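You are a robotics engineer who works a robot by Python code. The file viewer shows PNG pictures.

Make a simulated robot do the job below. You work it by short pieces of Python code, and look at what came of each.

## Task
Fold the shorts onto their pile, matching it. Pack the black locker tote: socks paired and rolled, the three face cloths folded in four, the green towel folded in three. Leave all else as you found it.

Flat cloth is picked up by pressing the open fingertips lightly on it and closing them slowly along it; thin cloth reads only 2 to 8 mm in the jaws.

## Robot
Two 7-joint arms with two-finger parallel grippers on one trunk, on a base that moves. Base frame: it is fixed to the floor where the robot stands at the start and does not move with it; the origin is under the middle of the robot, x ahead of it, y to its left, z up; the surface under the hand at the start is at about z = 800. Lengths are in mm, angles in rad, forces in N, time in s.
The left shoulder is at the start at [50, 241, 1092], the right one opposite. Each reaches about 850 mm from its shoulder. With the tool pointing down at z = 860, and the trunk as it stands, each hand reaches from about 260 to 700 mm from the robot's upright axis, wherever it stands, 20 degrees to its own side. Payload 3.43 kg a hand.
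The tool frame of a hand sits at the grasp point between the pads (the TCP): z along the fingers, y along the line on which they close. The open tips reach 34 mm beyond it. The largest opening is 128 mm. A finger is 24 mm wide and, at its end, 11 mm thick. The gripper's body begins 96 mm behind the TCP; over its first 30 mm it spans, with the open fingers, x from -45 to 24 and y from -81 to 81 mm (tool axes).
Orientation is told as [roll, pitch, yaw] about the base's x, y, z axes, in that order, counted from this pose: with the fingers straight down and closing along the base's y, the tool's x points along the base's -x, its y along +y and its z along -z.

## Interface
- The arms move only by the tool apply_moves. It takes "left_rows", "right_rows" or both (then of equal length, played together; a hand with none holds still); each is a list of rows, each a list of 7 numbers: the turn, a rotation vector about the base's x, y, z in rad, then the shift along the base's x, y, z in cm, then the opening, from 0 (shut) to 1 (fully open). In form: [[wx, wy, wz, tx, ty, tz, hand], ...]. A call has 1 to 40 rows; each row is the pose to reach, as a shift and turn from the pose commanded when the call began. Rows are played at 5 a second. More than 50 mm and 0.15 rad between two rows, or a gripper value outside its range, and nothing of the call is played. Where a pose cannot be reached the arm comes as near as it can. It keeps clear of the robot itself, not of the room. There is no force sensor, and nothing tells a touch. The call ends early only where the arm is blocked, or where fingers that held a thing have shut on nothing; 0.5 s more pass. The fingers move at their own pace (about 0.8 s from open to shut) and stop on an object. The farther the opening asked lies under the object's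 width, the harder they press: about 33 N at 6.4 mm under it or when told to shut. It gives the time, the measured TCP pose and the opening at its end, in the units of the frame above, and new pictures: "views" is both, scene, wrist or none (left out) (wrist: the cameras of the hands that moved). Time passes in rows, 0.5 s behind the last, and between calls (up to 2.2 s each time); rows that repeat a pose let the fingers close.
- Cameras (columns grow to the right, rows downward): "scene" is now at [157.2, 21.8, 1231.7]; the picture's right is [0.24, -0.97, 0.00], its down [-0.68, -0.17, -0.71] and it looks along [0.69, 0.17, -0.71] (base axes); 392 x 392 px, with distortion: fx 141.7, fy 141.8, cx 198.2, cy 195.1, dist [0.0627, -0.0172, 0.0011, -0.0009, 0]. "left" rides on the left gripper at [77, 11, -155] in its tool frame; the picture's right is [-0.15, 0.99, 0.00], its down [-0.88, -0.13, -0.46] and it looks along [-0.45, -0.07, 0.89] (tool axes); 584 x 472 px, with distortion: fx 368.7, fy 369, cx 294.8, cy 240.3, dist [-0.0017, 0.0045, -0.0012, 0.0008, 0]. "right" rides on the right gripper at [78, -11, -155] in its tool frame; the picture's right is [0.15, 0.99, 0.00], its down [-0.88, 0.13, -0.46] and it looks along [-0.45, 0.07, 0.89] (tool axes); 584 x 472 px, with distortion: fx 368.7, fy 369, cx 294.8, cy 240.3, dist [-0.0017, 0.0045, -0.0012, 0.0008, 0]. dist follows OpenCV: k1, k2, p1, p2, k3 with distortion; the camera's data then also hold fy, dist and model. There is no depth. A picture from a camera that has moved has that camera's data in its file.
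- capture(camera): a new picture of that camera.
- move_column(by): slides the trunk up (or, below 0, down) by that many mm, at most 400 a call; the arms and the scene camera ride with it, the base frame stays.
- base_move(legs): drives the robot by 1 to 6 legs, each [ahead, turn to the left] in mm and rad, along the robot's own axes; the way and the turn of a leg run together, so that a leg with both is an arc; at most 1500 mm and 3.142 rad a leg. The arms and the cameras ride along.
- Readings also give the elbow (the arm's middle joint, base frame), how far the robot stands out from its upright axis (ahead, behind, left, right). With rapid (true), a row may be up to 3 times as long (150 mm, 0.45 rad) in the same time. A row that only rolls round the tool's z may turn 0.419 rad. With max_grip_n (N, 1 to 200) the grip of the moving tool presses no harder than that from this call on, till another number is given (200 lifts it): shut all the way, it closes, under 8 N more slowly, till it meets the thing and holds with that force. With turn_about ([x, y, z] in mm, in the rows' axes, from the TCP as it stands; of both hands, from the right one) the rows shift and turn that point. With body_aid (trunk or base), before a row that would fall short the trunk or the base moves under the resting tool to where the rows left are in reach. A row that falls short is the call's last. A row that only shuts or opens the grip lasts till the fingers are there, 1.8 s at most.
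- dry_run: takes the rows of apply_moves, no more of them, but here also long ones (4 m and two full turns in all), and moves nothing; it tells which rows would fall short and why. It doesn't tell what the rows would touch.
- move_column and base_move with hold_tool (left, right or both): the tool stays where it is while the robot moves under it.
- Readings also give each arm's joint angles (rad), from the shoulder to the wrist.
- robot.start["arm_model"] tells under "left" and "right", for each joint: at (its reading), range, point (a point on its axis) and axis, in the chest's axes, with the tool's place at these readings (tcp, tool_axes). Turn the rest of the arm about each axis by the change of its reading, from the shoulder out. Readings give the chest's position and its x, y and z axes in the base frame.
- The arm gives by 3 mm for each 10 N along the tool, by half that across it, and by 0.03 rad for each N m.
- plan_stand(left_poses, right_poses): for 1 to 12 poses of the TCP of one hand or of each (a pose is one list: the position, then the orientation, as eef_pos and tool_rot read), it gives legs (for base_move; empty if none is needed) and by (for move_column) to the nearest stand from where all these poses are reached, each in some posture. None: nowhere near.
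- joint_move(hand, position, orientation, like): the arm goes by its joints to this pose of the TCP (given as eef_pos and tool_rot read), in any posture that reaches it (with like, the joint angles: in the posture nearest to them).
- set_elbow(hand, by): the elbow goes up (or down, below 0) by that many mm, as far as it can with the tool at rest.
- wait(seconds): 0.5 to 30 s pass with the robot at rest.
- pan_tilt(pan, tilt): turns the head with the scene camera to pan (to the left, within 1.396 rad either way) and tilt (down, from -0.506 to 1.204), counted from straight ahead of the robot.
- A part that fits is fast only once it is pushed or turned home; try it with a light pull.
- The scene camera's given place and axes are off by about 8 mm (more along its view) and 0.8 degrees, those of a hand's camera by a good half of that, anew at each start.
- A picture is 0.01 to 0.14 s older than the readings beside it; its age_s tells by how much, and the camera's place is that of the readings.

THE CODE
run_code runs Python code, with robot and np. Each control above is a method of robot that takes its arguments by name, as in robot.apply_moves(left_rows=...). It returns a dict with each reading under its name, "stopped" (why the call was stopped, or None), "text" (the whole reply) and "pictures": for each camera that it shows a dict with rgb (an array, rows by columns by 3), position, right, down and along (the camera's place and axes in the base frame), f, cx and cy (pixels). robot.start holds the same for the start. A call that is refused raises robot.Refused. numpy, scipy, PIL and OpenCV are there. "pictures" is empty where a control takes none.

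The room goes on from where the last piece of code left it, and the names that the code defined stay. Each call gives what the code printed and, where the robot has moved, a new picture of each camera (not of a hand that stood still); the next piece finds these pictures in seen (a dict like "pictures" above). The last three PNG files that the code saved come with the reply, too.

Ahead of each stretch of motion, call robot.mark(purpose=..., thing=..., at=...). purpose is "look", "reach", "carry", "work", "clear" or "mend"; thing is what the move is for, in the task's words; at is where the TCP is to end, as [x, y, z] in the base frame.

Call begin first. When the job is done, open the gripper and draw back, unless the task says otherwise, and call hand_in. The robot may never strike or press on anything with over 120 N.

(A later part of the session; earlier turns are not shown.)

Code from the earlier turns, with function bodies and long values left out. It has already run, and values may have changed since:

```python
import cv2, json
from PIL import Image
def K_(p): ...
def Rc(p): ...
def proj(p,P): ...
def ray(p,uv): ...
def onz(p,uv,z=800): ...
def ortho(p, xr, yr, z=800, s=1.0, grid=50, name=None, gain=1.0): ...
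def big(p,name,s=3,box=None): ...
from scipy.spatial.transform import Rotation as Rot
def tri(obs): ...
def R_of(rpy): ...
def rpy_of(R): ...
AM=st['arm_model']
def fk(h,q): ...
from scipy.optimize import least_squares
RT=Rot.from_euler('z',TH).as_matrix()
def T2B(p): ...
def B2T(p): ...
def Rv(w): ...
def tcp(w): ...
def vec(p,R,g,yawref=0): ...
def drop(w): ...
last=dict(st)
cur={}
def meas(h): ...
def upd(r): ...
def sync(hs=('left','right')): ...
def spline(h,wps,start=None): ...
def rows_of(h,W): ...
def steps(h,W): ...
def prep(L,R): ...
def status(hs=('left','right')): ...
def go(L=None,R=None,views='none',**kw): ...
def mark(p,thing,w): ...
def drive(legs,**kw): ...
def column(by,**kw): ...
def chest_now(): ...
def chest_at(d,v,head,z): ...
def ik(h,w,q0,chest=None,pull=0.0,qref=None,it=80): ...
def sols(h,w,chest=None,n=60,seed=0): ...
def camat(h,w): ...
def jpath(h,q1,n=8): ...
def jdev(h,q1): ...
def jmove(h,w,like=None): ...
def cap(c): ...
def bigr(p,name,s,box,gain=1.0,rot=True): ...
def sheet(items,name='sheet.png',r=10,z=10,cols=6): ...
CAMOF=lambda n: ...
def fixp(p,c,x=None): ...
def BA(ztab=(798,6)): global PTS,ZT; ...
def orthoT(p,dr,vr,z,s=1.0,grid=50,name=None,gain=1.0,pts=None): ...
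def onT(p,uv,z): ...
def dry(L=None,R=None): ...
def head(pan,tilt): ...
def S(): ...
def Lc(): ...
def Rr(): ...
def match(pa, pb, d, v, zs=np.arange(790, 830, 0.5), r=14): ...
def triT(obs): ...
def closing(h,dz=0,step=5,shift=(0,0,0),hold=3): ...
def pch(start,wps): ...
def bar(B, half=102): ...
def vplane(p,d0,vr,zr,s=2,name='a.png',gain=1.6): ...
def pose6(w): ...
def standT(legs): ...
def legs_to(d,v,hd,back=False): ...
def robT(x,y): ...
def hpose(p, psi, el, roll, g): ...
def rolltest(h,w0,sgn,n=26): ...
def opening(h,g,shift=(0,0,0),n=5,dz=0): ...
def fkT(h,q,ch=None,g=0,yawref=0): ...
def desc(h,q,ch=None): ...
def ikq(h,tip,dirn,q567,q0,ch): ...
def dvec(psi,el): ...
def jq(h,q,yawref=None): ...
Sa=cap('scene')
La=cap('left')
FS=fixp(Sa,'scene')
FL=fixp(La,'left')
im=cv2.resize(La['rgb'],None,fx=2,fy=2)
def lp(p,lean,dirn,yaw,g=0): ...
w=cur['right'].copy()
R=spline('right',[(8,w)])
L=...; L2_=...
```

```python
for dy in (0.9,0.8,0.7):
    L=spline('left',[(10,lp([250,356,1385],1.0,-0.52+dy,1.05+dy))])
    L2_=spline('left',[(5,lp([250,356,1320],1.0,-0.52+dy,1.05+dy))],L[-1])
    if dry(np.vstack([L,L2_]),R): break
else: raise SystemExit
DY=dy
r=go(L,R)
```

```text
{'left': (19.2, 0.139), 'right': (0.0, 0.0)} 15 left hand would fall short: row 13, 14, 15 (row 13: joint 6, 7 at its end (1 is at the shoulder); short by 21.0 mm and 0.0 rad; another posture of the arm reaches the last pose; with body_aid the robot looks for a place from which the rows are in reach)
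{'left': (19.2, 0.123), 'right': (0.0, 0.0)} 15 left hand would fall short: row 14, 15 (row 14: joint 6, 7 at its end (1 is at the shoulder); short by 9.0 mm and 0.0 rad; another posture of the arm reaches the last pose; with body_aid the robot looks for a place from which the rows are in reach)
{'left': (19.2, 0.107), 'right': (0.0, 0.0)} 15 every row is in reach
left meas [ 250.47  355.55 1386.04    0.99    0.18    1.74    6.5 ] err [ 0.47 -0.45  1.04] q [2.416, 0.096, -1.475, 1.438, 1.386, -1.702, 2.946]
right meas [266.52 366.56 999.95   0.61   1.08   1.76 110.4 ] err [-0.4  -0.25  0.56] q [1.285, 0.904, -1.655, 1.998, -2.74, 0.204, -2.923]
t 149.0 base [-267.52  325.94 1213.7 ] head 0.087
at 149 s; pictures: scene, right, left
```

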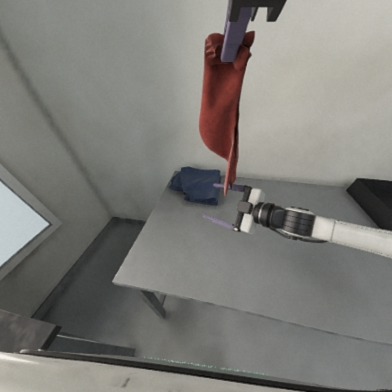

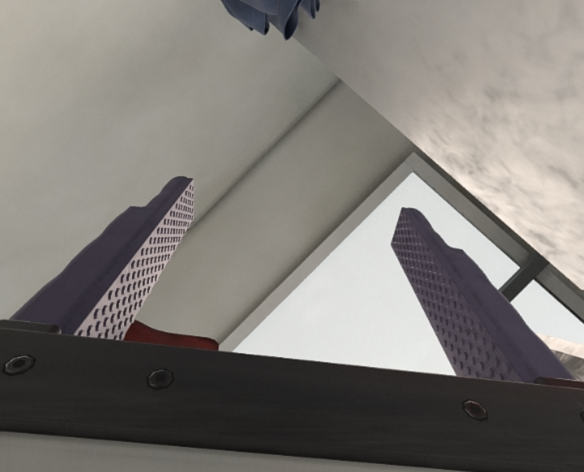

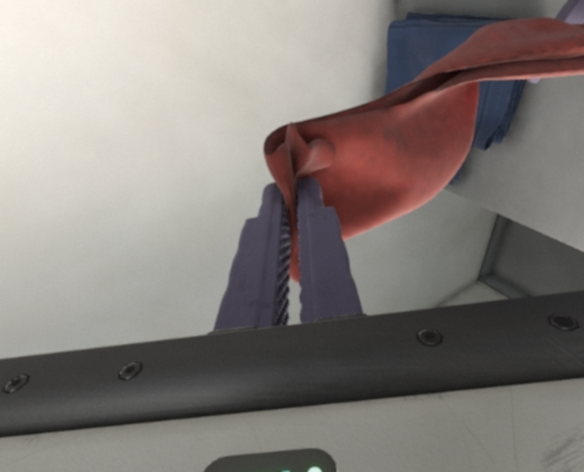

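```python
Sa=cap('scene'); Ra=cap('right'); FS=fixp(Sa,'scene'); FR=fixp(Ra,'right')
big(Sa,'a.png',10,(190,125,280,240)); bigr(Ra,'b.png',5,(80,280,280,380),1.8,False)
for a in ([224,196],[229,189]):
    for b in ([133,320],[218,340]): print(a,b,triT([(FS,a),(FR,b)]))
```

```text
[224, 196] [133, 320] (array([ 253.73,  309.1 , 1060.1 ]), [array([ 3.6, -4.8]), array([57. , -5.2])])
[224, 196] [218, 340] (array([ 237.27,  318.09, 1057.7 ]), [array([ 0.6, -1.3]), array([12.1, -1.1])])
[229, 189] [133, 320] (array([ 262.26,  302.72, 1069.7 ]), [array([ 1.1, -1.4]), array([16.8, -2.5])])
[229, 189] [218, 340] (array([ 244.92,  309.38, 1066.4 ]), [array([-1.2,  2.5]), array([-24.3,   3.6])])
at 149 s; pictures: a.png, b.png
```

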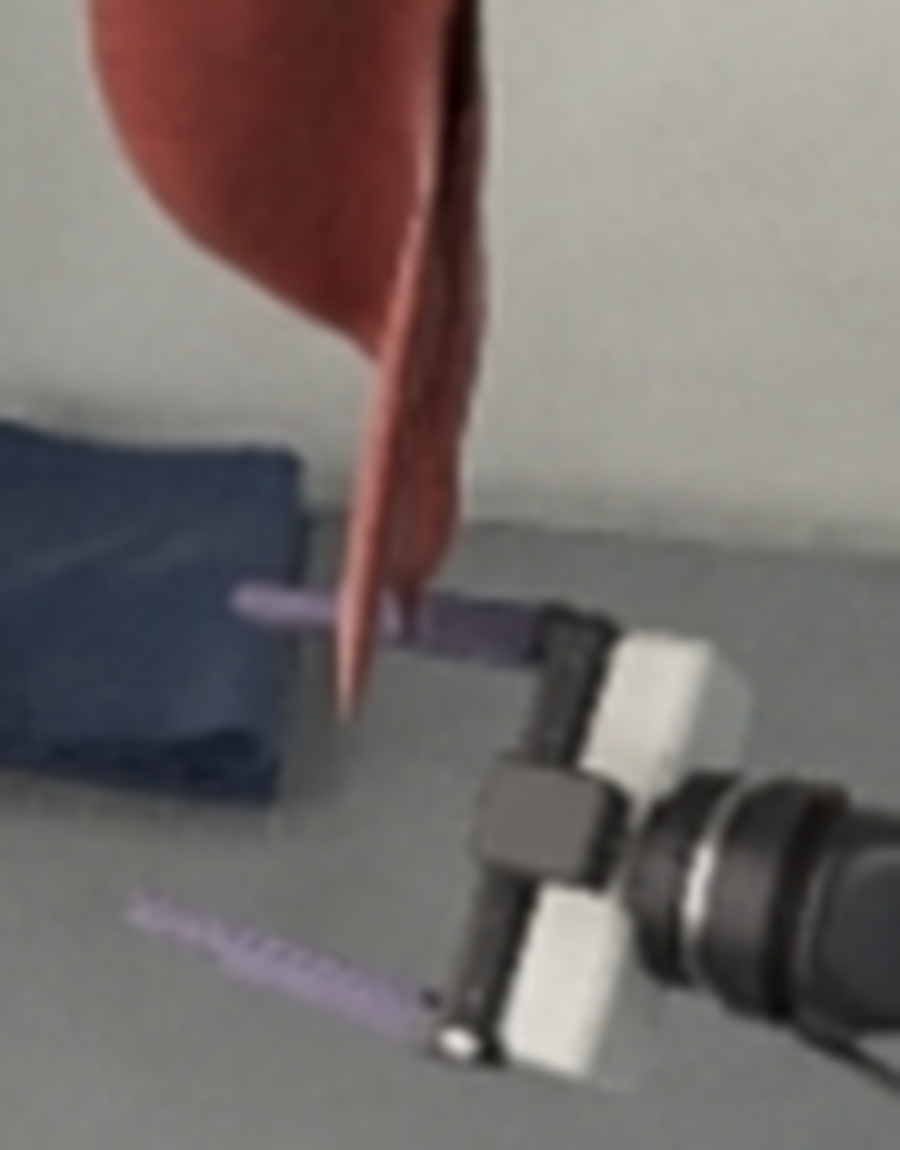

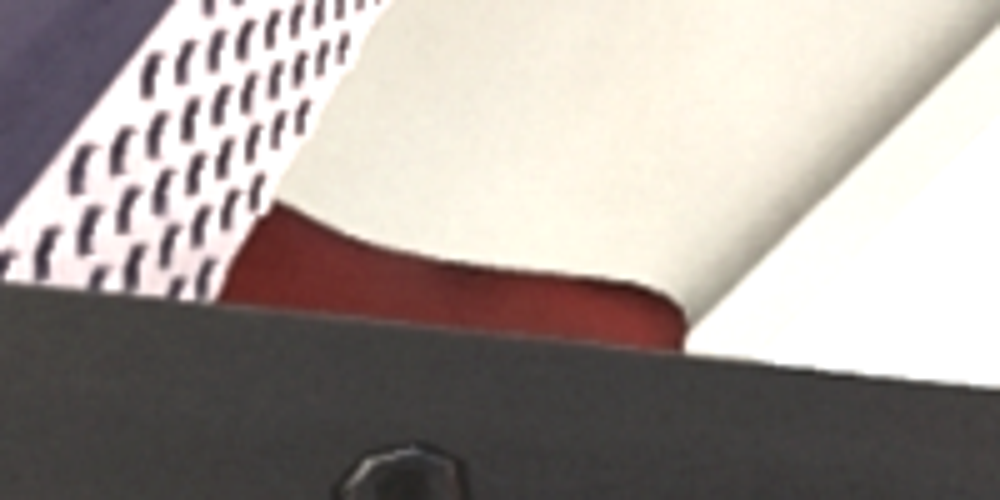

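```python
def ikq2(h,tip,dirn,q5,q7,q0,ch=None,incl=None):
    c,C=ch or chest_now()
    def Q(x): return np.r_[x[:4],q5,x[4],q7]
    def f(x):
        p,R,pts,_=fk(h,Q(x)); t=B2T(c+C@(p+34*R[:,2])); z=RT.T@C@R[:,2]
        return np.r_[t-tip,(z-dirn)*300]
    s=least_squares(f,q0); return Q(s.x)
for psi in (0.5,0.3,0.15):
  for q5 in (-2.76,-2.5,-2.2):
    dr=dvec(psi,-0.33); q=ikq2('right',np.array([264,312,1012])+52*dr,dr,q5,-2.9,[1.3,.9,-1.6,2,.8]); desc('right',q)
```

```text
[ 0.02 -0.44  0.03  2.09 -2.76  1.04 -2.9 ] tip rob [573. -52. 986.] T [308. 324. 986.] z [ 0.85  0.45 -0.26] y [-0.05  0.56  0.83] x [-0.52  0.7  -0.5 ] elb [  76. -109.  934.]
[ 0.01 -0.24  0.03  2.04 -2.5   0.94 -2.9 ] tip rob [574. -63. 977.] T [309. 313. 977.] z [ 0.83  0.52 -0.19] y [-0.13  0.51  0.85] x [-0.54  0.68 -0.49] elb [  73. -168.  913.]
[ 0.02  0.04 -0.06  1.93 -2.2   0.73 -2.9 ] tip rob [578. -73. 965.] T [315. 303. 965.] z [ 0.8   0.59 -0.11] y [-0.21  0.45  0.87] x [-0.56  0.67 -0.49] elb [  76. -254.  904.]
[ 2.34 -0.76 -3.    2.1  -2.76  1.04 -2.9 ] tip rob [574. -44. 994.] T [308. 332. 994.] z [ 0.94  0.16 -0.31] y [ 0.2  -0.97  0.11] x [0.29 0.16 0.94] elb [ 223.  -25. 1354.]
[ 2.4  -0.96 -2.95  2.04 -2.5   0.94 -2.9 ] tip rob [567. -31. 990.] T [300. 344. 990.] z [ 0.96  0.07 -0.28] y [ 0.11 -0.98  0.13] x [0.26 0.16 0.95] elb [ 182.   15. 1329.]
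[ 2.52 -1.24 -2.94  1.94 -2.2   0.73 -2.9 ] tip rob [564. -17. 984.] T [296. 357. 984.] z [ 0.97 -0.02 -0.24] y [ 0.02 -0.99  0.16] x [0.24 0.16 0.96] elb [ 122.   53. 1281.]
[ 2.04 -0.01 -2.53  2.07 -2.76  1.36 -2.9 ] tip rob [577. -57. 995.] T [313. 319. 995.] z [ 0.94  0.06 -0.32] y [-0.18 -0.72 -0.67] x [ 0.27 -0.69  0.67] elb [ 334. -228. 1340.]
[ 2.39 -0.78 -2.9   2.04 -2.5   0.95 -2.9 ] tip rob [575. -51. 994.] T [310. 325. 994.] z [ 0.95  0.02 -0.32] y [ 0.02 -1.   -0.02] x [ 0.32 -0.01  0.95] elb [ 212.  -19. 1358.]
[ 2.5  -1.06 -2.9   1.95 -2.2   0.74 -2.9 ] tip rob [572. -36. 992.] T [305. 339. 992.] z [ 0.95 -0.08 -0.29] y [-0.08 -1.    0.01] x [ 0.29 -0.01  0.96] elb [ 154.   31. 1321.]
at 149 s; pictures: none, as the robot has not moved
```

```python
for psi in (0.6,0.45,0.3):
  for el in (-0.65,-0.5,-0.35,-0.1):
    dr=dvec(psi,el); best=None
    for q5 in (-2.78,-2.6,-2.4,-2.2,-2.0):
      for q0 in ([0.6,.8,-1.0,2,.8],[1.3,.9,-1.6,2,.8],[0.3,.5,-.6,2,.9]):
        tip=np.array([264,312,1012])+52*dr
        q=ikq2('right',tip,dr,q5,-2.9,q0); w=fkT('right',q); lo,hi=np.array(AM['right']['range']).T
        if np.linalg.norm(w[:3]-tip)<1 and (Rv(w)[:,2]@RT@dr)>0.9995 and (q>lo).all() and (q<hi).all() and q[1]>0.15 and best is None: best=q
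    print(psi,el,end=' ')
    if best is not None: desc('right',best)
    else: print()
```

```text
0.6 -0.65 [ 0.49  0.24 -0.52  2.06 -2.78  1.41 -2.9 ] tip rob [564. -40. 981.] T [298. 335. 981.] z [ 0.69  0.39 -0.61] y [-0.48  0.88  0.02] x [-0.54 -0.28 -0.8 ] elb [ 208. -306.  955.]
0.6 -0.5 [ 0.73  0.63 -0.94  2.1  -2.78  1.05 -2.9 ] tip rob [568. -38. 988.] T [302. 337. 988.] z [ 0.76  0.43 -0.48] y [-0.63  0.67 -0.39] x [-0.16 -0.6  -0.78] elb [ 232. -410. 1027.]
0.6 -0.35 
0.6 -0.1 
0.45 -0.65 [ 0.8   0.51 -0.95  2.07 -2.78  1.36 -2.9 ] tip rob [567. -45. 981.] T [301. 330. 981.] z [ 0.74  0.28 -0.61] y [-0.6   0.68 -0.42] x [-0.3  -0.67 -0.68] elb [ 259. -377. 1028.]
0.45 -0.5 
0.45 -0.35 
0.45 -0.1 
0.3 -0.65 [ 1.09  0.55 -1.29  2.06 -2.78  1.41 -2.9 ] tip rob [569. -51. 981.] T [304. 324. 981.] z [ 0.78  0.17 -0.61] y [-0.6   0.46 -0.65] x [-0.17 -0.87 -0.46] elb [ 296. -386. 1092.]
0.3 -0.5 
0.3 -0.35 
0.3 -0.1
at 149 s; pictures: none, as the robot has not moved
```

```python
dr=dvec(0.38,-0.63); qA=ikq2('right',np.array([264,312,1014])+52*dr,dr,-2.76,-2.9,[0.95,.55,-1.1,2.06,1.38]); desc('right',qA); jpath('right',qA,4)
mark('reach','the socks',fkT('right',qA)); r=jq('right',qA)
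L=spline('left',[(6,lp([250,356,1318],1.0,-0.52+DY,1.05+DY))])
if dry(L): r=go(L)
```

```text
[ 1.09  0.6  -1.3   2.08 -2.76  1.31 -2.9 ] tip rob [569. -48. 983.] T [303. 328. 983.] z [ 0.77  0.23 -0.59] y [-0.62  0.46 -0.63] x [-0.13 -0.85 -0.5 ] elb [ 290. -400. 1096.]
[266.28 366.68 999.41   0.61   1.08   1.75] elbow [ 483. -121. 1154.]
[286.   369.04 990.57   0.72   0.91   1.65] elbow [ 494. -103. 1140.]
[299.52 362.98 985.78   0.8    0.73   1.53] elbow [ 503.  -83. 1126.]
[305.58 348.9  983.79   0.86   0.54   1.41] elbow [ 509.  -63. 1111.]
[303.02 327.59 983.36   0.87   0.35   1.28] elbow [ 512.  -43. 1096.]
right meas [302.95 327.21 983.15   0.87   0.35   1.28 110.4 ] err [-0.07 -0.38 -0.21] q [1.124, 0.604, -1.33, 2.08, -2.752, 1.307, -2.875]
t 151.3 base [-267.51  326.04 1213.2 ] head 0.086
{'left': (16.1, 0.0)} 6 every row is in reach
left meas [ 250.21  355.67 1319.39    0.99    0.18    1.75    6.5 ] err [ 0.21 -0.33  1.39] q [2.061, 0.077, -1.227, 1.639, 1.045, -1.943, 3.009]
t 153.1 base [-267.52  325.94 1213.5 ] head 0.087
at 153 s; pictures: scene, right, left
```

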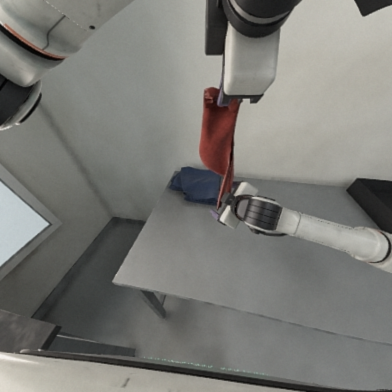

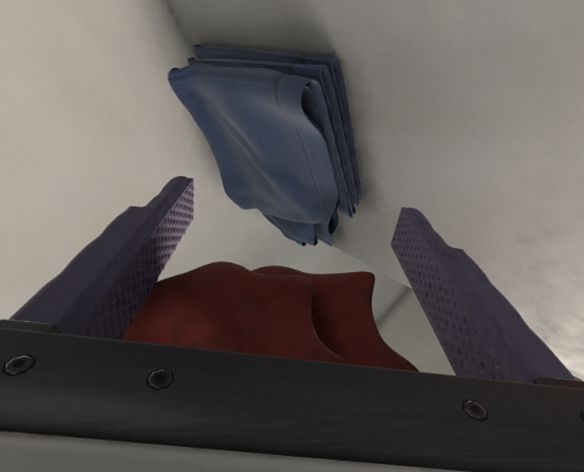

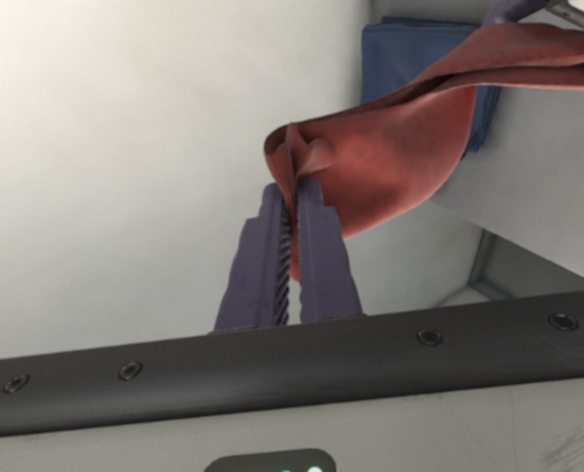

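```python
sync(['right']); w=cur['right'].copy(); w[2]+=12; w[6]=85
R=spline('right',[(3,w)])
W=[]
for g in (72,60,48,36,24,12,0,0,0):
    w=w.copy(); w[6]=g; w[2]+=0.3*(g>0); W.append(w)
R=np.vstack([R,W])
if dry(None,R):
    mark('reach','the socks',R[-1]); r=go(None,R)
```

```text
{'right': (5.8, 0.0)} 12 every row is in reach
right meas [303.28 327.39 997.04   0.88   0.35   1.28   4.7 ] err [ 0.21 -0.11 -0.11] q [1.407, 0.628, -1.595, 2.091, -2.66, 1.229, -2.676]
t 163.5 base [-267.51  326.04 1213.9 ] head 0.086
at 164 s; pictures: scene, right
```

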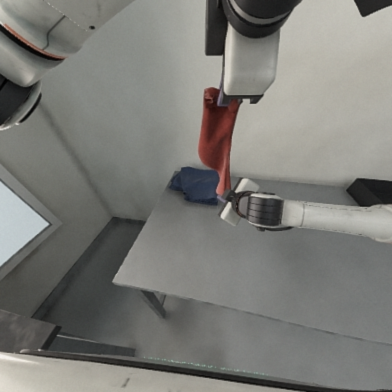

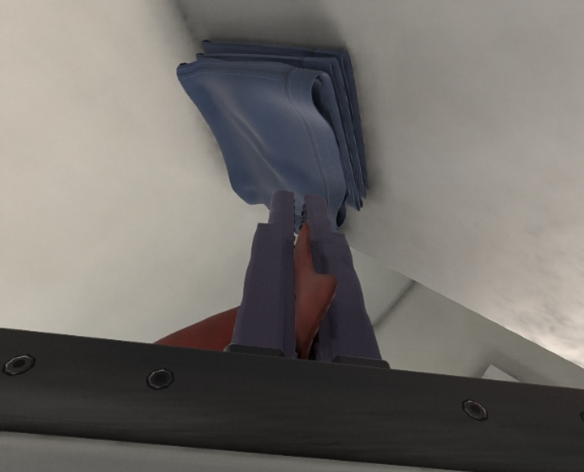

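```python
L=spline('left',[(7,lp([225,455,1215],0.75,-0.3,1.2)),(13,lp([195,520,1030],0.3,-0.9,0.7)),(19,lp([185,520,860],0.05,-1.2,0.4))])
w=L[-1].copy(); w[6]=30
L=np.vstack([L,[w],spline('left',[(3,lp([183,535,875],0.03,-1.2,0.38,45)),(8,lp([150,610,960],0.0,-1.2,0.15,60))],w)])
if dry(L):
    mark('work','the socks',L[18]); r=go(L)
```

```text
{'left': (36.9, 0.131)} 28 every row is in reach
left meas [150.83 610.09 961.2    0.     0.     0.15  59.5 ] err [0.83 0.09 1.2 ] q [1.375, 0.913, -1.269, 1.883, 1.499, -1.747, 1.014]
t 170.7 base [-267.41  326.04 1214.3 ] head 0.086
at 171 s; pictures: scene, left
```

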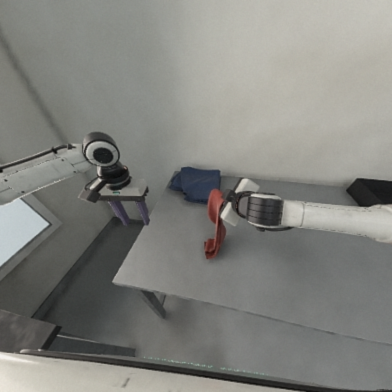

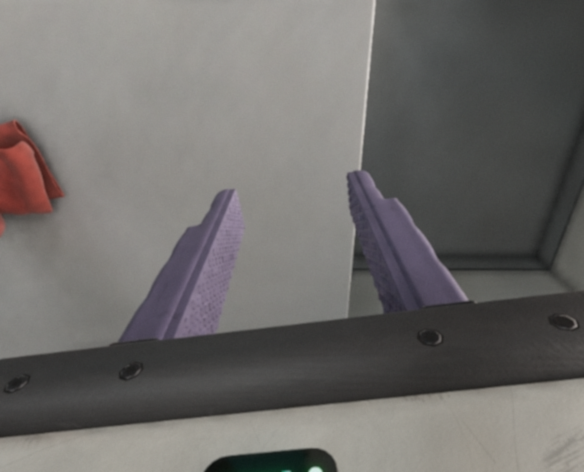

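```python
qB=ikq('right',[*robT(560,-20),1130],dvec(1.0,-0.08),[-2.66,0.0,1.2],[1.5,.8,-1.5,1.8],chest_now()); desc('right',qB); jpath('right',qB,6); print(jdev('right',qB))
mark('work','the socks',fkT('right',qB))
try: r=jq('right',qB)
except robot.Refused as e: print('refused',e)
```

```text
[ 1.33  0.98 -1.5   1.97 -2.66  0.    1.2 ] tip rob [ 562.  -23. 1130.] T [ 294.  352. 1130.] z [ 0.55  0.83 -0.07] y [ 0.79 -0.54 -0.28] x [ 0.27 -0.1   0.96] elb [ 234. -488. 1171.]
[303.45 327.59 997.81   0.88   0.35   1.28] elbow [ 532.  -47. 1171.]
[ 309.42  343.97 1007.89    0.86    0.51    0.65] elbow [ 524.  -64. 1170.]
[ 312.84  356.21 1023.99    0.84    0.67    0.04] elbow [ 516.  -80. 1169.]
[ 313.42  363.54 1045.29    0.82    0.84   -0.57] elbow [ 506.  -95. 1169.]
[ 310.8   365.41 1070.77    0.79    1.     -1.18] elbow [ 495. -110. 1169.]
[ 304.58  361.53 1099.27    0.76    1.16   -1.77] elbow [ 484. -125. 1170.]
[ 294.37  351.82 1129.55    0.71    1.32   -2.35] elbow [ 472. -139. 1171.]
(26, 0, 130)
refused it found no way there; nothing moved
at 171 s; pictures: scene
```

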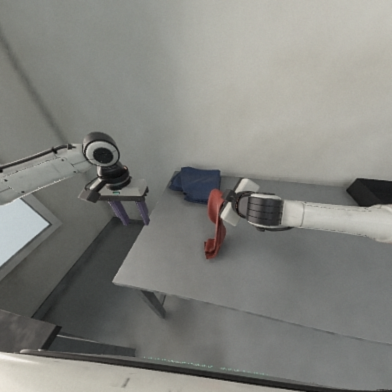

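```python
def jrows(h,qs,n_per,g=0):
    q=np.array(last[h+'_joint angles']); Q=pch(q,list(zip(np.cumsum(n_per).tolist(),qs)))
    W=[]; y=cur[h][5]
    for qq in Q: w=fkT(h,qq,g=g,yawref=y); y=w[5]; W.append(w)
    return np.array(W)
for q6 in (0.5,0.25):
  for q7 in (0.5,1.5,2.5):
    qB=ikq('right',[*robT(560,-20),1130],dvec(0.95,-0.1),[-2.6,q6,q7],[1.5,.8,-1.5,1.8],chest_now())
    W=jrows('right',[qB],[38]); print(q6,q7); dry(None,W)
```

```text
0.5 0.5
{'right': (5.5, 0.148)} 38 right hand would fall short: row 29, 30, 31, 32, 33, 34, 35, 36, 37, 38 (row 29: joint 3, 5 at its end (1 is at the shoulder); short by 3.0 mm and 1.815 rad; another posture of the arm reaches the last pose; with body_aid the robot looks for a place from which the rows are in reach)
0.5 1.5
{'right': (5.5, 0.187)} 38 right hand would fall short: row 24, 25, 26, 27, 28, 29, 30, 31, 32, 33, 34, 35, 36, 37, 38 (row 24: joint 5 at its end (1 is at the shoulder); short by 1.0 mm and 1.868 rad; another posture of the arm reaches the last pose; with body_aid the robot looks for a place from which the rows are in reach)
0.5 2.5
{'right': (5.5, 0.226)} 38 right hand would fall short: row 21, 22, 23, 24, 25, 26, 27, 28, 29, 30, 31, 32, 33, 34, 35, 36, 37, 38 (row 21: joint 5, 7 at its end (1 is at the shoulder); short by 1.0 mm and 1.78 rad; another posture of the arm reaches the last pose; with body_aid the robot looks for a place from which the rows are in reach)
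0.25 0.5
{'right': (5.5, 0.142)} 38 right hand would fall short: row 31, 32, 33, 34, 35, 36, 37, 38 (row 31: joint 5 at its end (1 is at the shoulder); short by 1.0 mm and 2.025 rad; another posture of the arm reaches the last pose; with body_aid the robot looks for a place from which the rows are in reach)
0.25 1.5
{'right': (5.5, 0.18)} 38 right hand would fall short: row 24, 25, 26, 27, 28, 29, 30, 31, 32, 33, 34, 35, 36, 37, 38 (row 24: joint 5 at its end (1 is at the shoulder); short by 1.0 mm and 2.077 rad; another posture of the arm reaches the last pose; with body_aid the robot looks for a place from which the rows are in reach)
0.25 2.5
{'right': (5.5, 0.219)} 38 right hand would fall short: row 21, 22, 23, 24, 25, 26, 27, 28, 29, 30, 31, 32, 33, 34, 35, 36, 37, 38 (row 21: joint 5, 7 at its end (1 is at the shoulder); short by 1.0 mm and 1.99 rad; another posture of the arm reaches the last pose; with body_aid the robot looks for a place from which the rows are in reach)
at 171 s; pictures: scene
```

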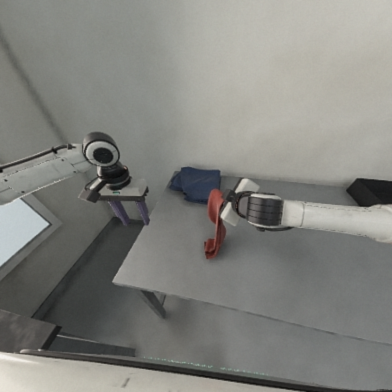

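```python
def rows_of(h,W):
    p0=tcp(cur[h]); R0_=Rv(cur[h]); out=[]; prev=np.zeros(3)
    for w in W:
        r=Rot.from_matrix(Rv(w)@R0_.T).as_rotvec(); n=np.linalg.norm(r)
        if n>1e-6: r=min((r*(1+2*np.pi*k/n) for k in(-2,-1,0,1,2)),key=lambda x:np.linalg.norm(x-prev))
        prev=r; out.append([*map(float,r),*map(float,(tcp(w)-p0)/10),float(np.clip(w[6]/128,0,1))])
    return out
for q6,q7 in ((0.5,0.5),(0.25,0.5),(0.25,1.5)):
    qB=ikq('right',[*robT(560,-20),1130],dvec(0.95,-0.1),[-2.6,q6,q7],[1.5,.8,-1.5,1.8],chest_now())
    W=jrows('right',[qB],[38]); print(q6,q7); dry(None,W)
for q6 in (0.4,0.2,0.05):
    qB=ikq('right',[*robT(560,-20),1130],dvec(0.95,-0.1),[-2.6,q6,-2.0],[1.5,.8,-1.5,1.8],chest_now())
    w=fkT('right',qB,yawref=cur['right'][5]); W=[w+np.array([0,0,0,0,0,-0.4*i,0]) for i in range(0,28)]
    print(q6,robot.dry_run(right_rows=rows_of('right',W))['text'])
```

```text
0.5 0.5
{'right': (5.5, 0.148)} 38 every row is in reach
0.25 0.5
{'right': (5.5, 0.142)} 38 every row is in reach
0.25 1.5
{'right': (5.5, 0.18)} 38 every row is in reach
0.4 right hand would fall short: row 17, 18, 19, 20, 21, 22, 23, 24, 25 (row 17: the arm would meet the robot's body; short by 0.0 mm and 0.052 rad; another posture of the arm reaches the last pose; with body_aid the robot looks for a place from which the rows are in reach)
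0.2 right hand would fall short: row 18, 19, 20, 21, 22, 23, 24, 25 (row 18: the arm would meet the robot's body; short by 0.0 mm and 0.384 rad; another posture of the arm reaches the last pose; with body_aid the robot looks for a place from which the rows are in reach)
0.05 right hand would fall short: row 26, 27, 28 (row 26: the arm would meet the robot's body; short by 0.0 mm and 0.175 rad; another posture of the arm reaches the last pose; with body_aid the robot looks for a place from which the rows are in reach)
at 171 s; pictures: scene
```

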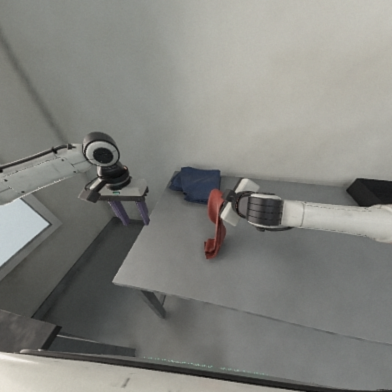

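```python
qB=ikq('right',[*robT(560,-20),1130],dvec(0.97,-0.12),[-2.6,0.08,0.2],[1.5,.8,-1.5,1.8],chest_now())
W=jrows('right',[qB],[36])
if dry(None,W):
    mark('work','the socks',W[-1]); r=go(None,W)
    big(cap('scene'),'a.png',6,(160,110,320,270))
```

```text
{'right': (5.8, 0.132)} 36 every row is in reach
right meas [ 294.8   352.05 1129.91    0.73    1.26   -1.4     4.7 ] err [0.43 0.2  0.12] q [0.675, 0.712, -0.613, 2.007, -1.895, 0.588, -0.871]
t 178.1 base [-267.51  326.04 1214.3 ] head 0.087
at 178 s; pictures: scene, right, a.png
```

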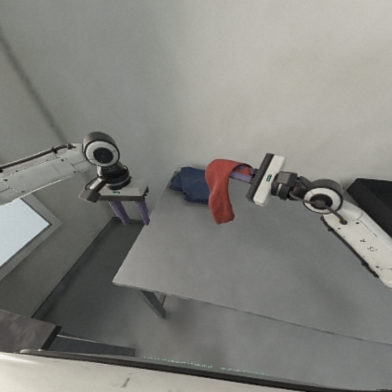

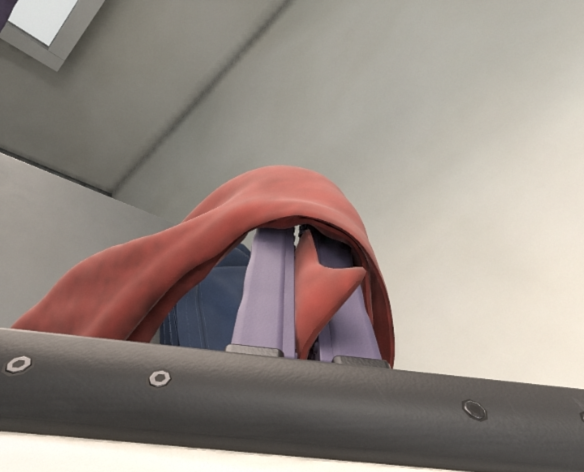

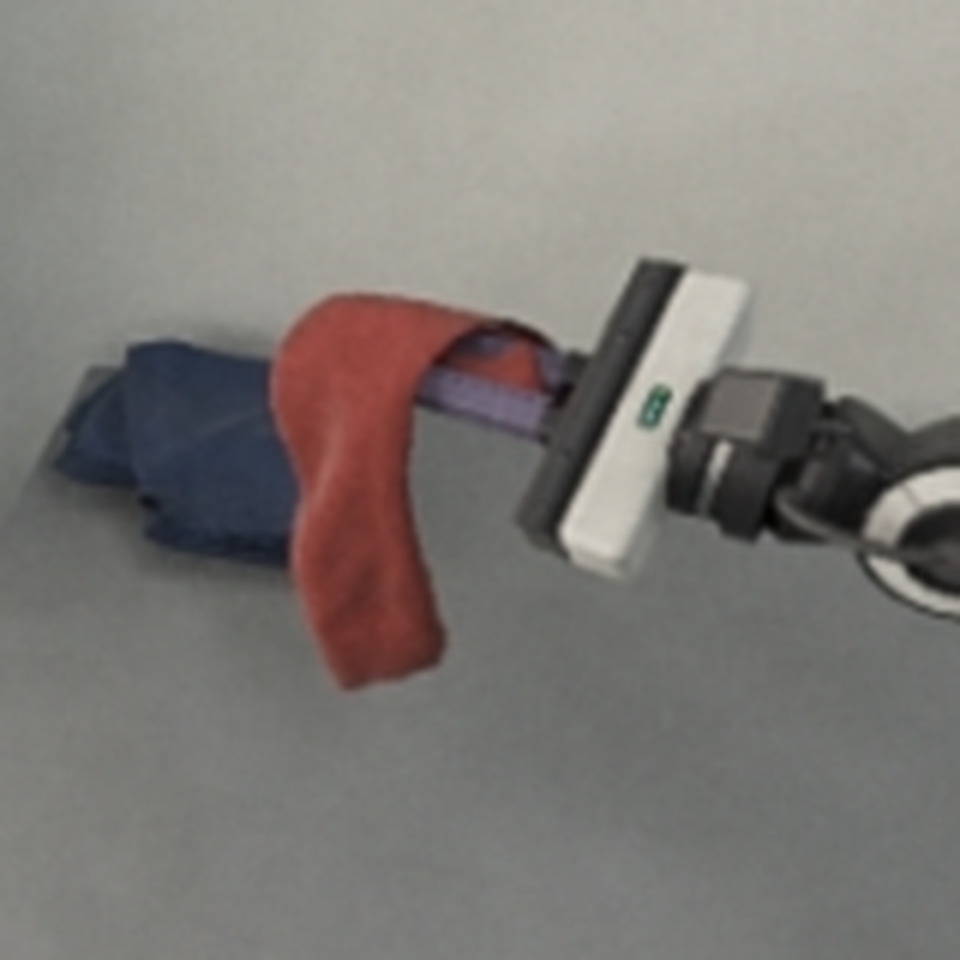

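```python
def spin(h,ang,step=0.22):
    n=int(np.ceil(abs(ang)/step)); w=cur[h].copy(); s=(np.arange(1,n+1))/n
    return np.array([w+np.array([0,0,0,0,0,-ang*k,0]) for k in s])
w=cur['right'].copy(); l=np.hypot(w[3],w[4]); w[3:5]*=(np.pi/2+0.03)/l; w[2]+=12; w[5]-=3.0
W=spline('right',[(32,w)])
print(robot.dry_run(right_rows=rows_of('right',np.vstack([W[3::4],[w-np.array([0,0,0,0,0,0.4*i,0]) for i in range(1,16)]])))['text'])
if dry(None,W):
    r=go(None,W); big(cap('scene'),'a.png',6,(160,110,320,270))
```

```text
right hand would fall short: row 13, 14, 15, 16, 17, 22, 23 (row 13: the arm would meet the robot's body; short by 0.0 mm and 0.454 rad; another posture of the arm reaches the last pose; with body_aid the robot looks for a place from which the rows are in reach)
{'right': (0.3, 0.141)} 32 every row is in reach
right meas [ 294.66  351.96 1141.99    0.8     1.39   -4.39    4.7 ] err [0.28 0.11 0.21] q [0.403, 0.267, -0.178, 1.983, -1.892, 0.887, 1.724]
t 185.9 base [-267.51  326.04 1214.3 ] head 0.086
at 186 s; pictures: scene, right, a.png
```

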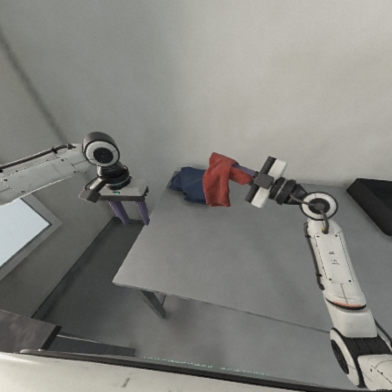

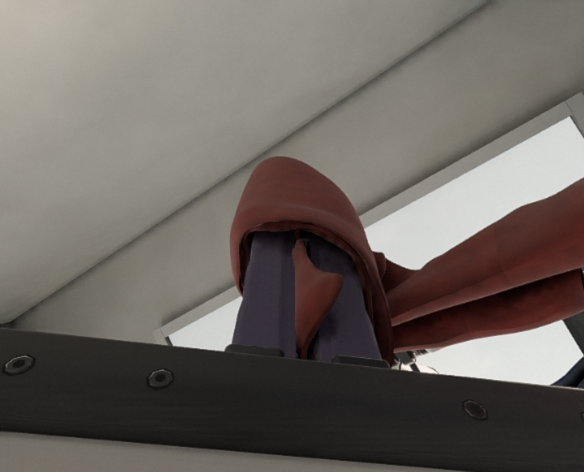

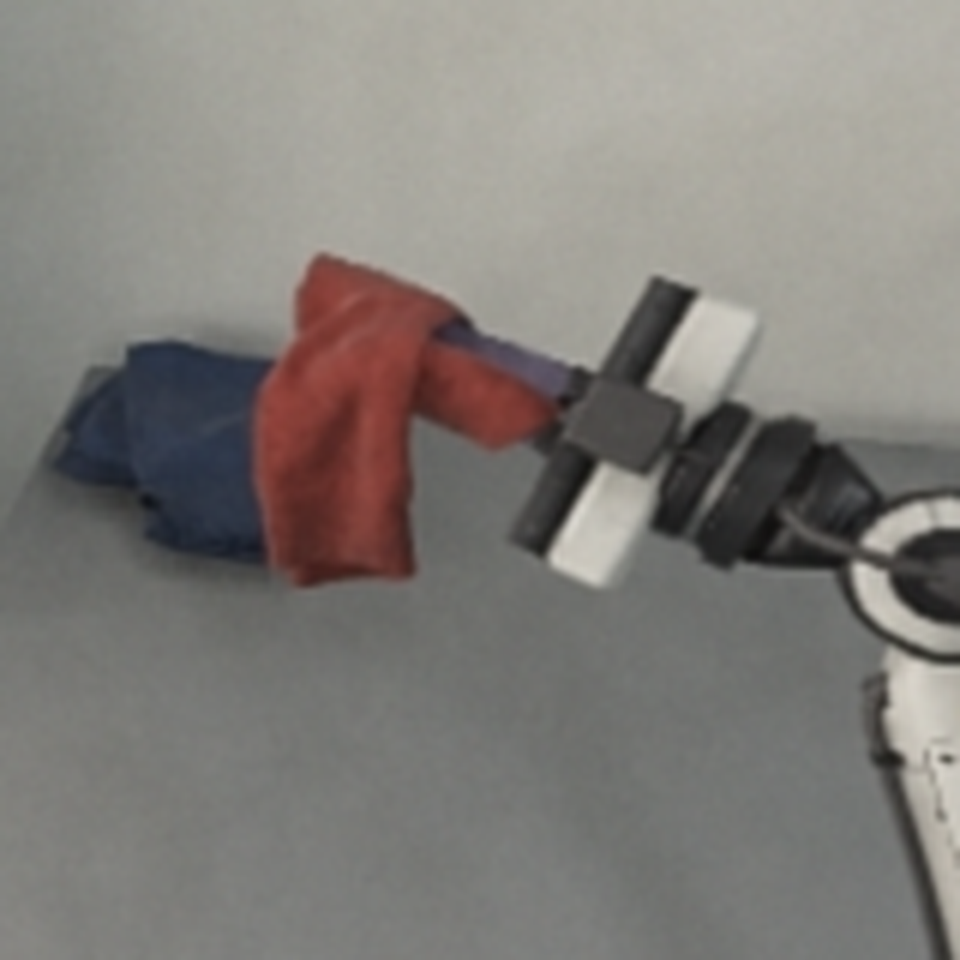

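```python
q0=np.array(last['right_joint angles']); desc('right',q0)
def arm4(h,wrist,fdir,q0):
    c,C=chest_now()
    def f(x):
        p,R,pts,ax=fk(h,np.r_[x,0,0,0]); return np.r_[pts[5]+[0,0,c[2]]-wrist,(R[:,2]-fdir)*100]
    return least_squares(f,q0[:4]).x
for q6,pit in ((0.45,0.2),(0.35,0.25),(0.6,0.1)):
    a=arm4('right',np.array([440,-235,1040]),dvec(0.15,pit),q0)
    qs=[np.r_[a,-0.9,q6+0.1,2.1],np.r_[a,0.3,q6,2.3],np.r_[a,1.6,q6,2.5]]
    W=jrows('right',qs,[12,12,14])
    for q in qs: desc('right',q)
    print(q6,pit); dry(None,W)
```

```text
[ 0.4   0.27 -0.18  1.98 -1.89  0.89  1.72] tip rob [ 562.  -22. 1142.] T [ 295.  352. 1142.] z [0.57 0.82 0.03] y [-0.53  0.4  -0.75] x [ 0.63 -0.41 -0.67] elb [ 186. -319.  946.]
[ 0.32  0.16 -0.16  1.7  -0.9   0.55  2.1 ] tip rob [ 600.  -75. 1182.] T [ 336.  304. 1182.] z [0.58 0.6  0.55] y [-0.8   0.29  0.52] x [-0.15  0.75 -0.65] elb [ 165. -288.  930.]
[ 0.32  0.16 -0.16  1.7   0.3   0.45  2.3 ] tip rob [ 616. -210. 1239.] T [ 364.  170. 1239.] z [0.64 0.1  0.76] y [-0.39 -0.81  0.43] x [-0.66  0.58  0.48] elb [ 165. -288.  930.]
[ 0.32  0.16 -0.16  1.7   1.6   0.45  2.5 ] tip rob [ 675. -307. 1152.] T [ 431.   78. 1152.] z [ 0.86 -0.26  0.44] y [ 0.17 -0.66 -0.73] x [-0.48 -0.7   0.52] elb [ 165. -288.  930.]
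0.45 0.2
{'right': (12.7, 0.176)} 38 every row is in reach
[ 0.32  0.15 -0.15  1.71 -0.9   0.45  2.1 ] tip rob [ 619.  -95. 1182.] T [ 357.  285. 1182.] z [0.66 0.52 0.55] y [-0.75  0.34  0.57] x [-0.11  0.78 -0.61] elb [ 165. -284.  929.]
[ 0.32  0.15 -0.15  1.71  0.3   0.35  2.3 ] tip rob [ 634. -208. 1223.] T [ 382.  173. 1223.] z [0.71 0.1  0.7 ] y [-0.35 -0.81  0.47] x [-0.61  0.58  0.54] elb [ 165. -284.  929.]
[ 0.32  0.15 -0.15  1.71  1.6   0.35  2.5 ] tip rob [ 680. -284. 1154.] T [ 434.  102. 1154.] z [ 0.88 -0.18  0.44] y [ 0.22 -0.67 -0.71] x [-0.42 -0.73  0.55] elb [ 165. -284.  929.]
0.35 0.25
{'right': (13.0, 0.181)} 38 every row is in reach
[ 0.33  0.19 -0.19  1.69 -0.9   0.7   2.1 ] tip rob [ 566.  -44. 1175.] T [ 301.  331. 1175.] z [0.45 0.71 0.53] y [-0.87  0.21  0.45] x [-0.21  0.67 -0.71] elb [ 166. -296.  932.]
[ 0.33  0.19 -0.19  1.69  0.3   0.6   2.3 ] tip rob [ 587. -209. 1258.] T [ 336.  168. 1258.] z [0.53 0.1  0.84] y [-0.44 -0.81  0.38] x [-0.72  0.58  0.39] elb [ 166. -296.  932.]
[ 0.33  0.19 -0.19  1.69  1.6   0.6   2.5 ] tip rob [ 664. -338. 1150.] T [ 423.   47. 1150.] z [ 0.82 -0.37  0.44] y [ 0.1  -0.66 -0.75] x [-0.57 -0.65  0.5 ] elb [ 166. -296.  932.]
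0.6 0.1
{'right': (16.5, 0.168)} 38 every row is in reach
at 188 s; pictures: scene
```

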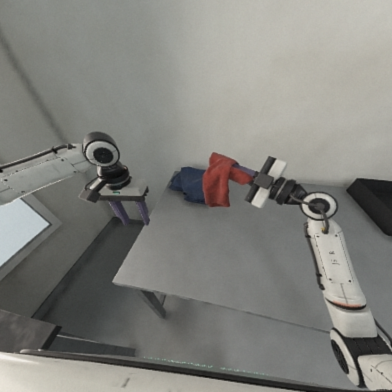

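```python
a=arm4('right',np.array([440,-220,975]),dvec(0.25,0.1),q0)
qs=[np.r_[a*0.6+q0[:4]*0.4,-1.1,0.45,2.0],np.r_[a,0.0,0.3,2.2],np.r_[a,1.6,0.3,2.5]]
for q in qs: desc('right',q)
W=jrows('right',qs[:2],[11,13])
W2=jrows('right',qs,[11,13,16])
dry(None,W2)
if dry(None,W):
    r=go(None,W); big(cap('scene'),'a.png',6,(180,110,340,270))
```

```text
[ 0.33  0.23 -0.24  1.73 -1.1   0.45  2.  ] tip rob [ 610.  -57. 1156.] T [ 345.  322. 1156.] z [0.63 0.64 0.43] y [-0.77  0.55  0.33] x [ 0.02  0.54 -0.84] elb [ 167. -307.  934.]
[ 0.29  0.2  -0.28  1.56  0.    0.3   2.2 ] tip rob [ 662. -134. 1101.] T [ 404.  249. 1101.] z [0.82 0.32 0.48] y [-0.31 -0.46  0.83] x [-0.49  0.83  0.28] elb [ 154. -298.  927.]
[ 0.29  0.2  -0.28  1.56  1.6   0.3   2.5 ] tip rob [ 701. -226. 1044.] T [ 451.  161. 1044.] z [ 0.96 -0.02  0.27] y [ 0.17 -0.73 -0.66] x [-0.21 -0.68  0.7 ] elb [ 154. -298.  927.]
{'right': (10.2, 0.157)} 40 every row is in reach
{'right': (10.4, 0.152)} 24 every row is in reach
at 188 s; pictures: scene
```

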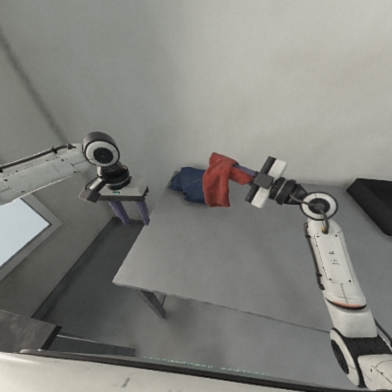

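```python
W=jrows('right',qs[:2],[12,15])
if dry(None,W):
    mark('work','the socks',W[-1]); r=go(None,W); big(cap('scene'),'a.png',6,(180,110,340,270))
```

```text
{'right': (9.4, 0.14)} 27 every row is in reach
right meas [ 404.24  248.75 1100.47    1.86    0.9    -7.73    4.7 ] err [ 0.5  -0.45 -0.23] q [0.271, 0.148, -0.227, 1.566, -0.208, 0.3, 2.36]
t 194.6 base [-267.52  325.94 1214.  ] head 0.086
at 195 s; pictures: scene, right, a.png
```

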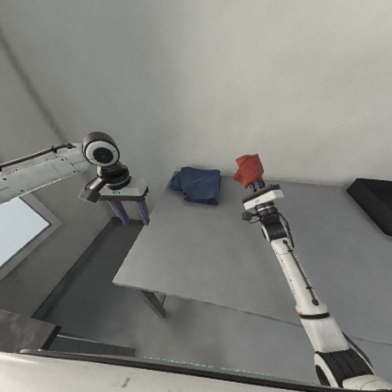

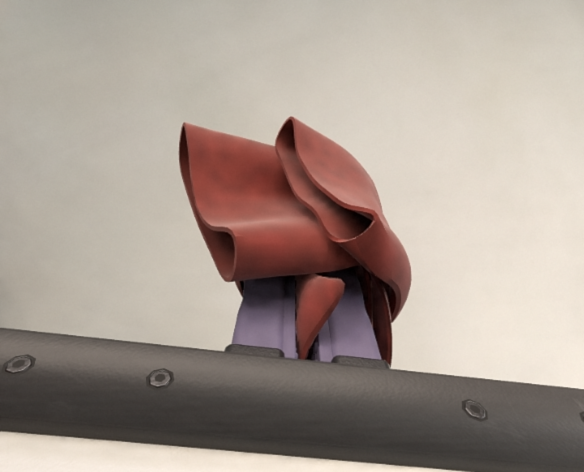

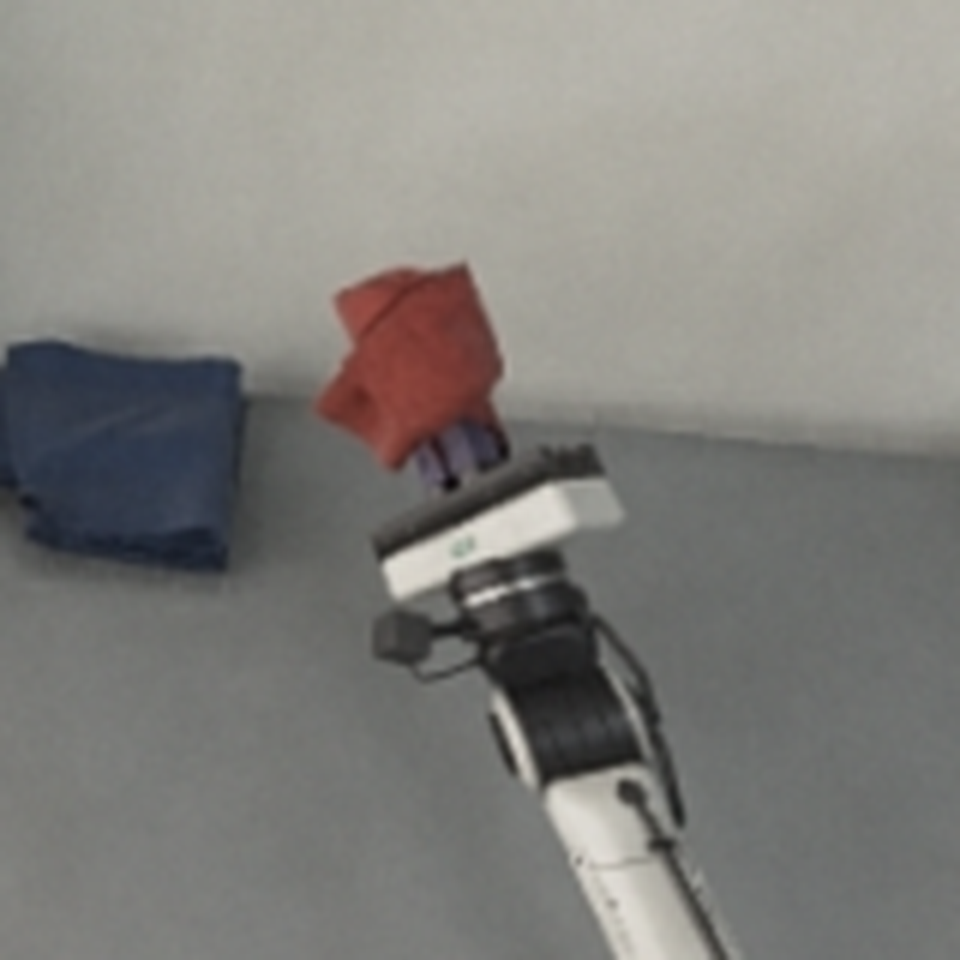

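```python
def reorient(w,p,psi,el,g=None):
    # smallest turn that points the fingers along psi, el
    R=Rv(w); z=R[:,2]; z2=RT@dvec(psi,el); ax=np.cross(z,z2); s=np.linalg.norm(ax)
    R2=Rot.from_rotvec(ax/max(s,1e-9)*np.arctan2(s,z@z2)).as_matrix()@R
    return vec(T2B(p)-34*R2[:,2],R2,w[6] if g is None else g,w[5])
wA=reorient(cur['right'],[300,365,1040],0.42,0.2)
R=spline('right',[(12,wA)])
L=spline('left',[(6,[200,520,1100,0.05,0,0.3,90]),(13,lp([272,362,1135],0.2,0.42,0.42,112))])
if dry(L,R):
    mark('reach','the socks',L[-1]); r=go(L,R); big(cap('scene'),'a.png',6,(140,110,300,270))
```

```text
{'left': (39.2, 0.037), 'right': (20.5, 0.037)} 13 every row is in reach
left meas [ 273.16  361.89 1135.76    0.18    0.08    0.42  112.5 ] err [ 1.16 -0.11  0.76] q [1.941, -0.005, -1.518, 1.033, 1.67, -1.765, 1.375]
right meas [ 300.3   364.88 1040.54    1.62    0.72   -7.78    4.7 ] err [ 0.3  -0.12  0.54] q [0.005, 0.035, -0.52, 1.929, -0.922, -0.244, 2.813]
t 198.5 base [-267.51  326.04 1214.3 ] head 0.087
at 199 s; pictures: scene, right, left, a.png
```

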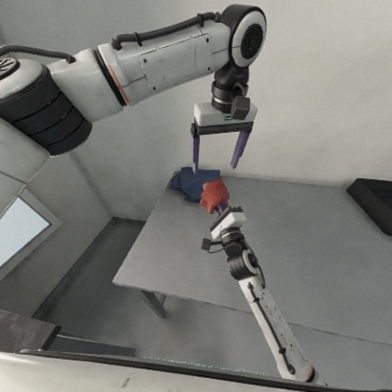

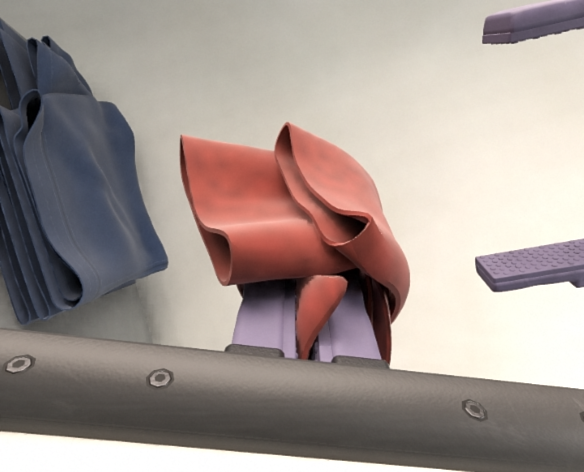

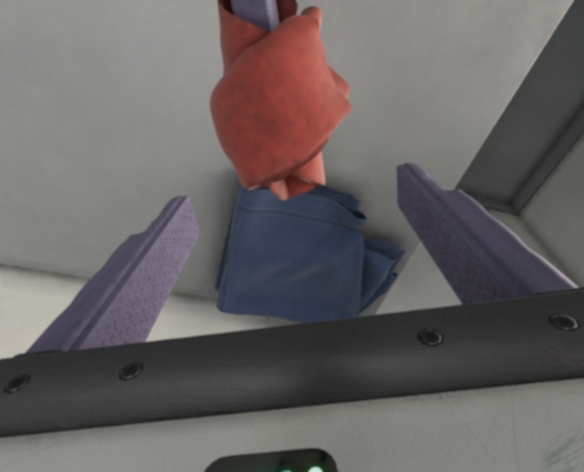

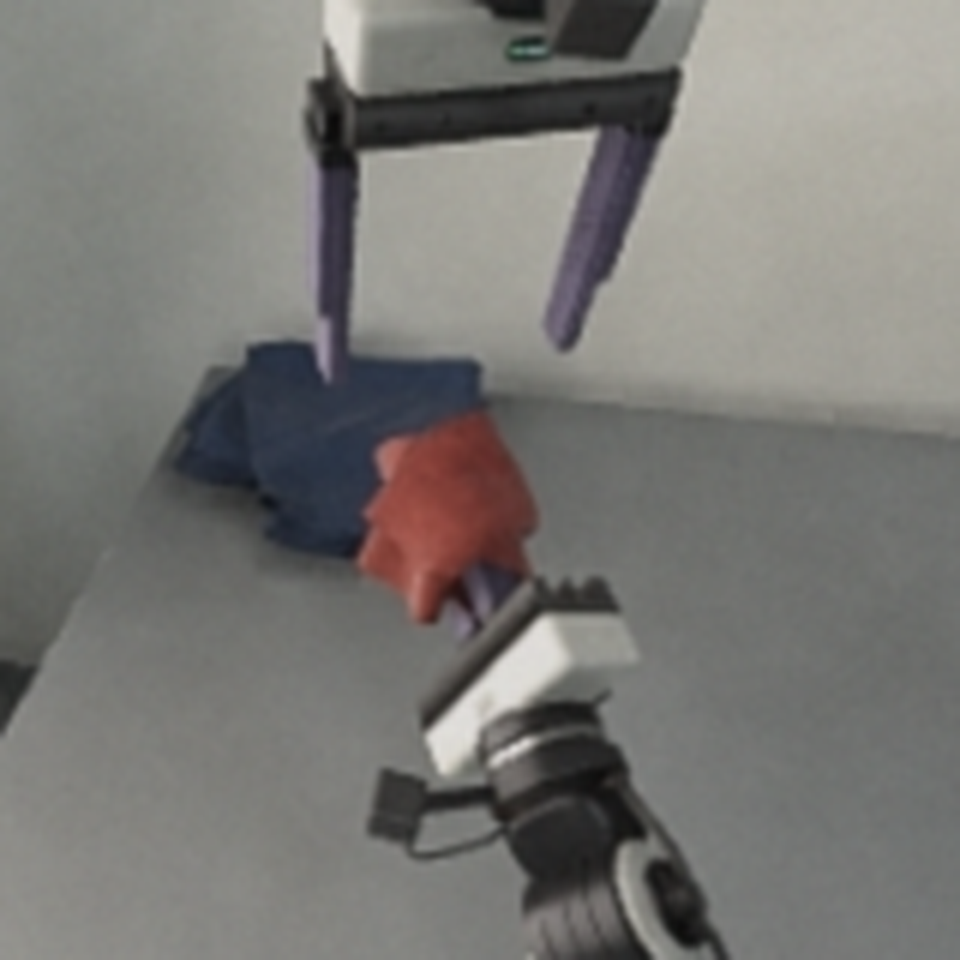

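```python
mA=meas('right'); RA_=Rv(mA); tipA=T2B(mA[:3]); az=RA_[:,2]; ay=np.cross([0,0,1],az); ay/=np.linalg.norm(ay); au=np.cross(az,ay)
def inA(X): return (np.asarray(X)-tipA)@np.array([az,ay,au]).T
def planeview(p,o,e1,e2,r1,r2,s,name,gain=1.3):
    a=np.arange(r1[1],r1[0],-1/s); b=np.arange(r2[1],r2[0],-1/s); A,B=np.meshgrid(a,b,indexing='ij')
    uv=proj(p,o+A.reshape(-1,1)*e1+B.reshape(-1,1)*e2).astype(np.float32)
    im=np.ascontiguousarray(np.clip(cv2.remap(p['rgb'],uv[:,0].reshape(A.shape),uv[:,1].reshape(A.shape),cv2.INTER_CUBIC)*float(gain),0,255).astype(np.uint8))
    for x in range(int(np.ceil(r1[0]/20))*20,r1[1],20): k=int((r1[1]-x)*s); cv2.line(im,(0,k),(15,k),(255,255,0),1); cv2.putText(im,str(x),(17,k+4),0,.4,(255,255,0),1)
    for x in range(int(np.ceil(r2[0]/20))*20,r2[1],20): k=int((r2[1]-x)*s); cv2.line(im,(k,0),(k,15),(255,255,0),1); cv2.putText(im,str(x),(k-8,27),0,.4,(255,255,0),1)
    Image.fromarray(im).save(name)
planeview(Lc(),tipA+10*au,az,ay,(-140,80),(-90,90),4,'a.png')
for n,a,b in (('outer cuff far',[289,124],[351,105]),('outer cuff near',[345,243],[318,8]),('inner cuff far',[182,137],[350,88])):
    X,res=tri([(Rr(),a),(Lc(),b)]); print(n,inA(X),res)
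print('x,y axes in A',RA_[:,0]@np.array([az,ay,au]).T,RA_[:,1]@np.array([az,ay,au]).T)
```

```text
outer cuff far [-39.63  53.1    7.87] [array([-0.1, -2.6]), array([-1.3, -0.1])]
outer cuff near [-101.96   34.2    18.53] [array([ -1.6, -10.5]), array([-4. , -1.8])]
inner cuff far [-47.14  57.79 -31.11] [array([-0.5, -3.8]), array([-1.7, -0.1])]
x,y axes in A [0.   0.94 0.33] [ 0.   -0.33  0.94]
at 199 s; pictures: a.png
```

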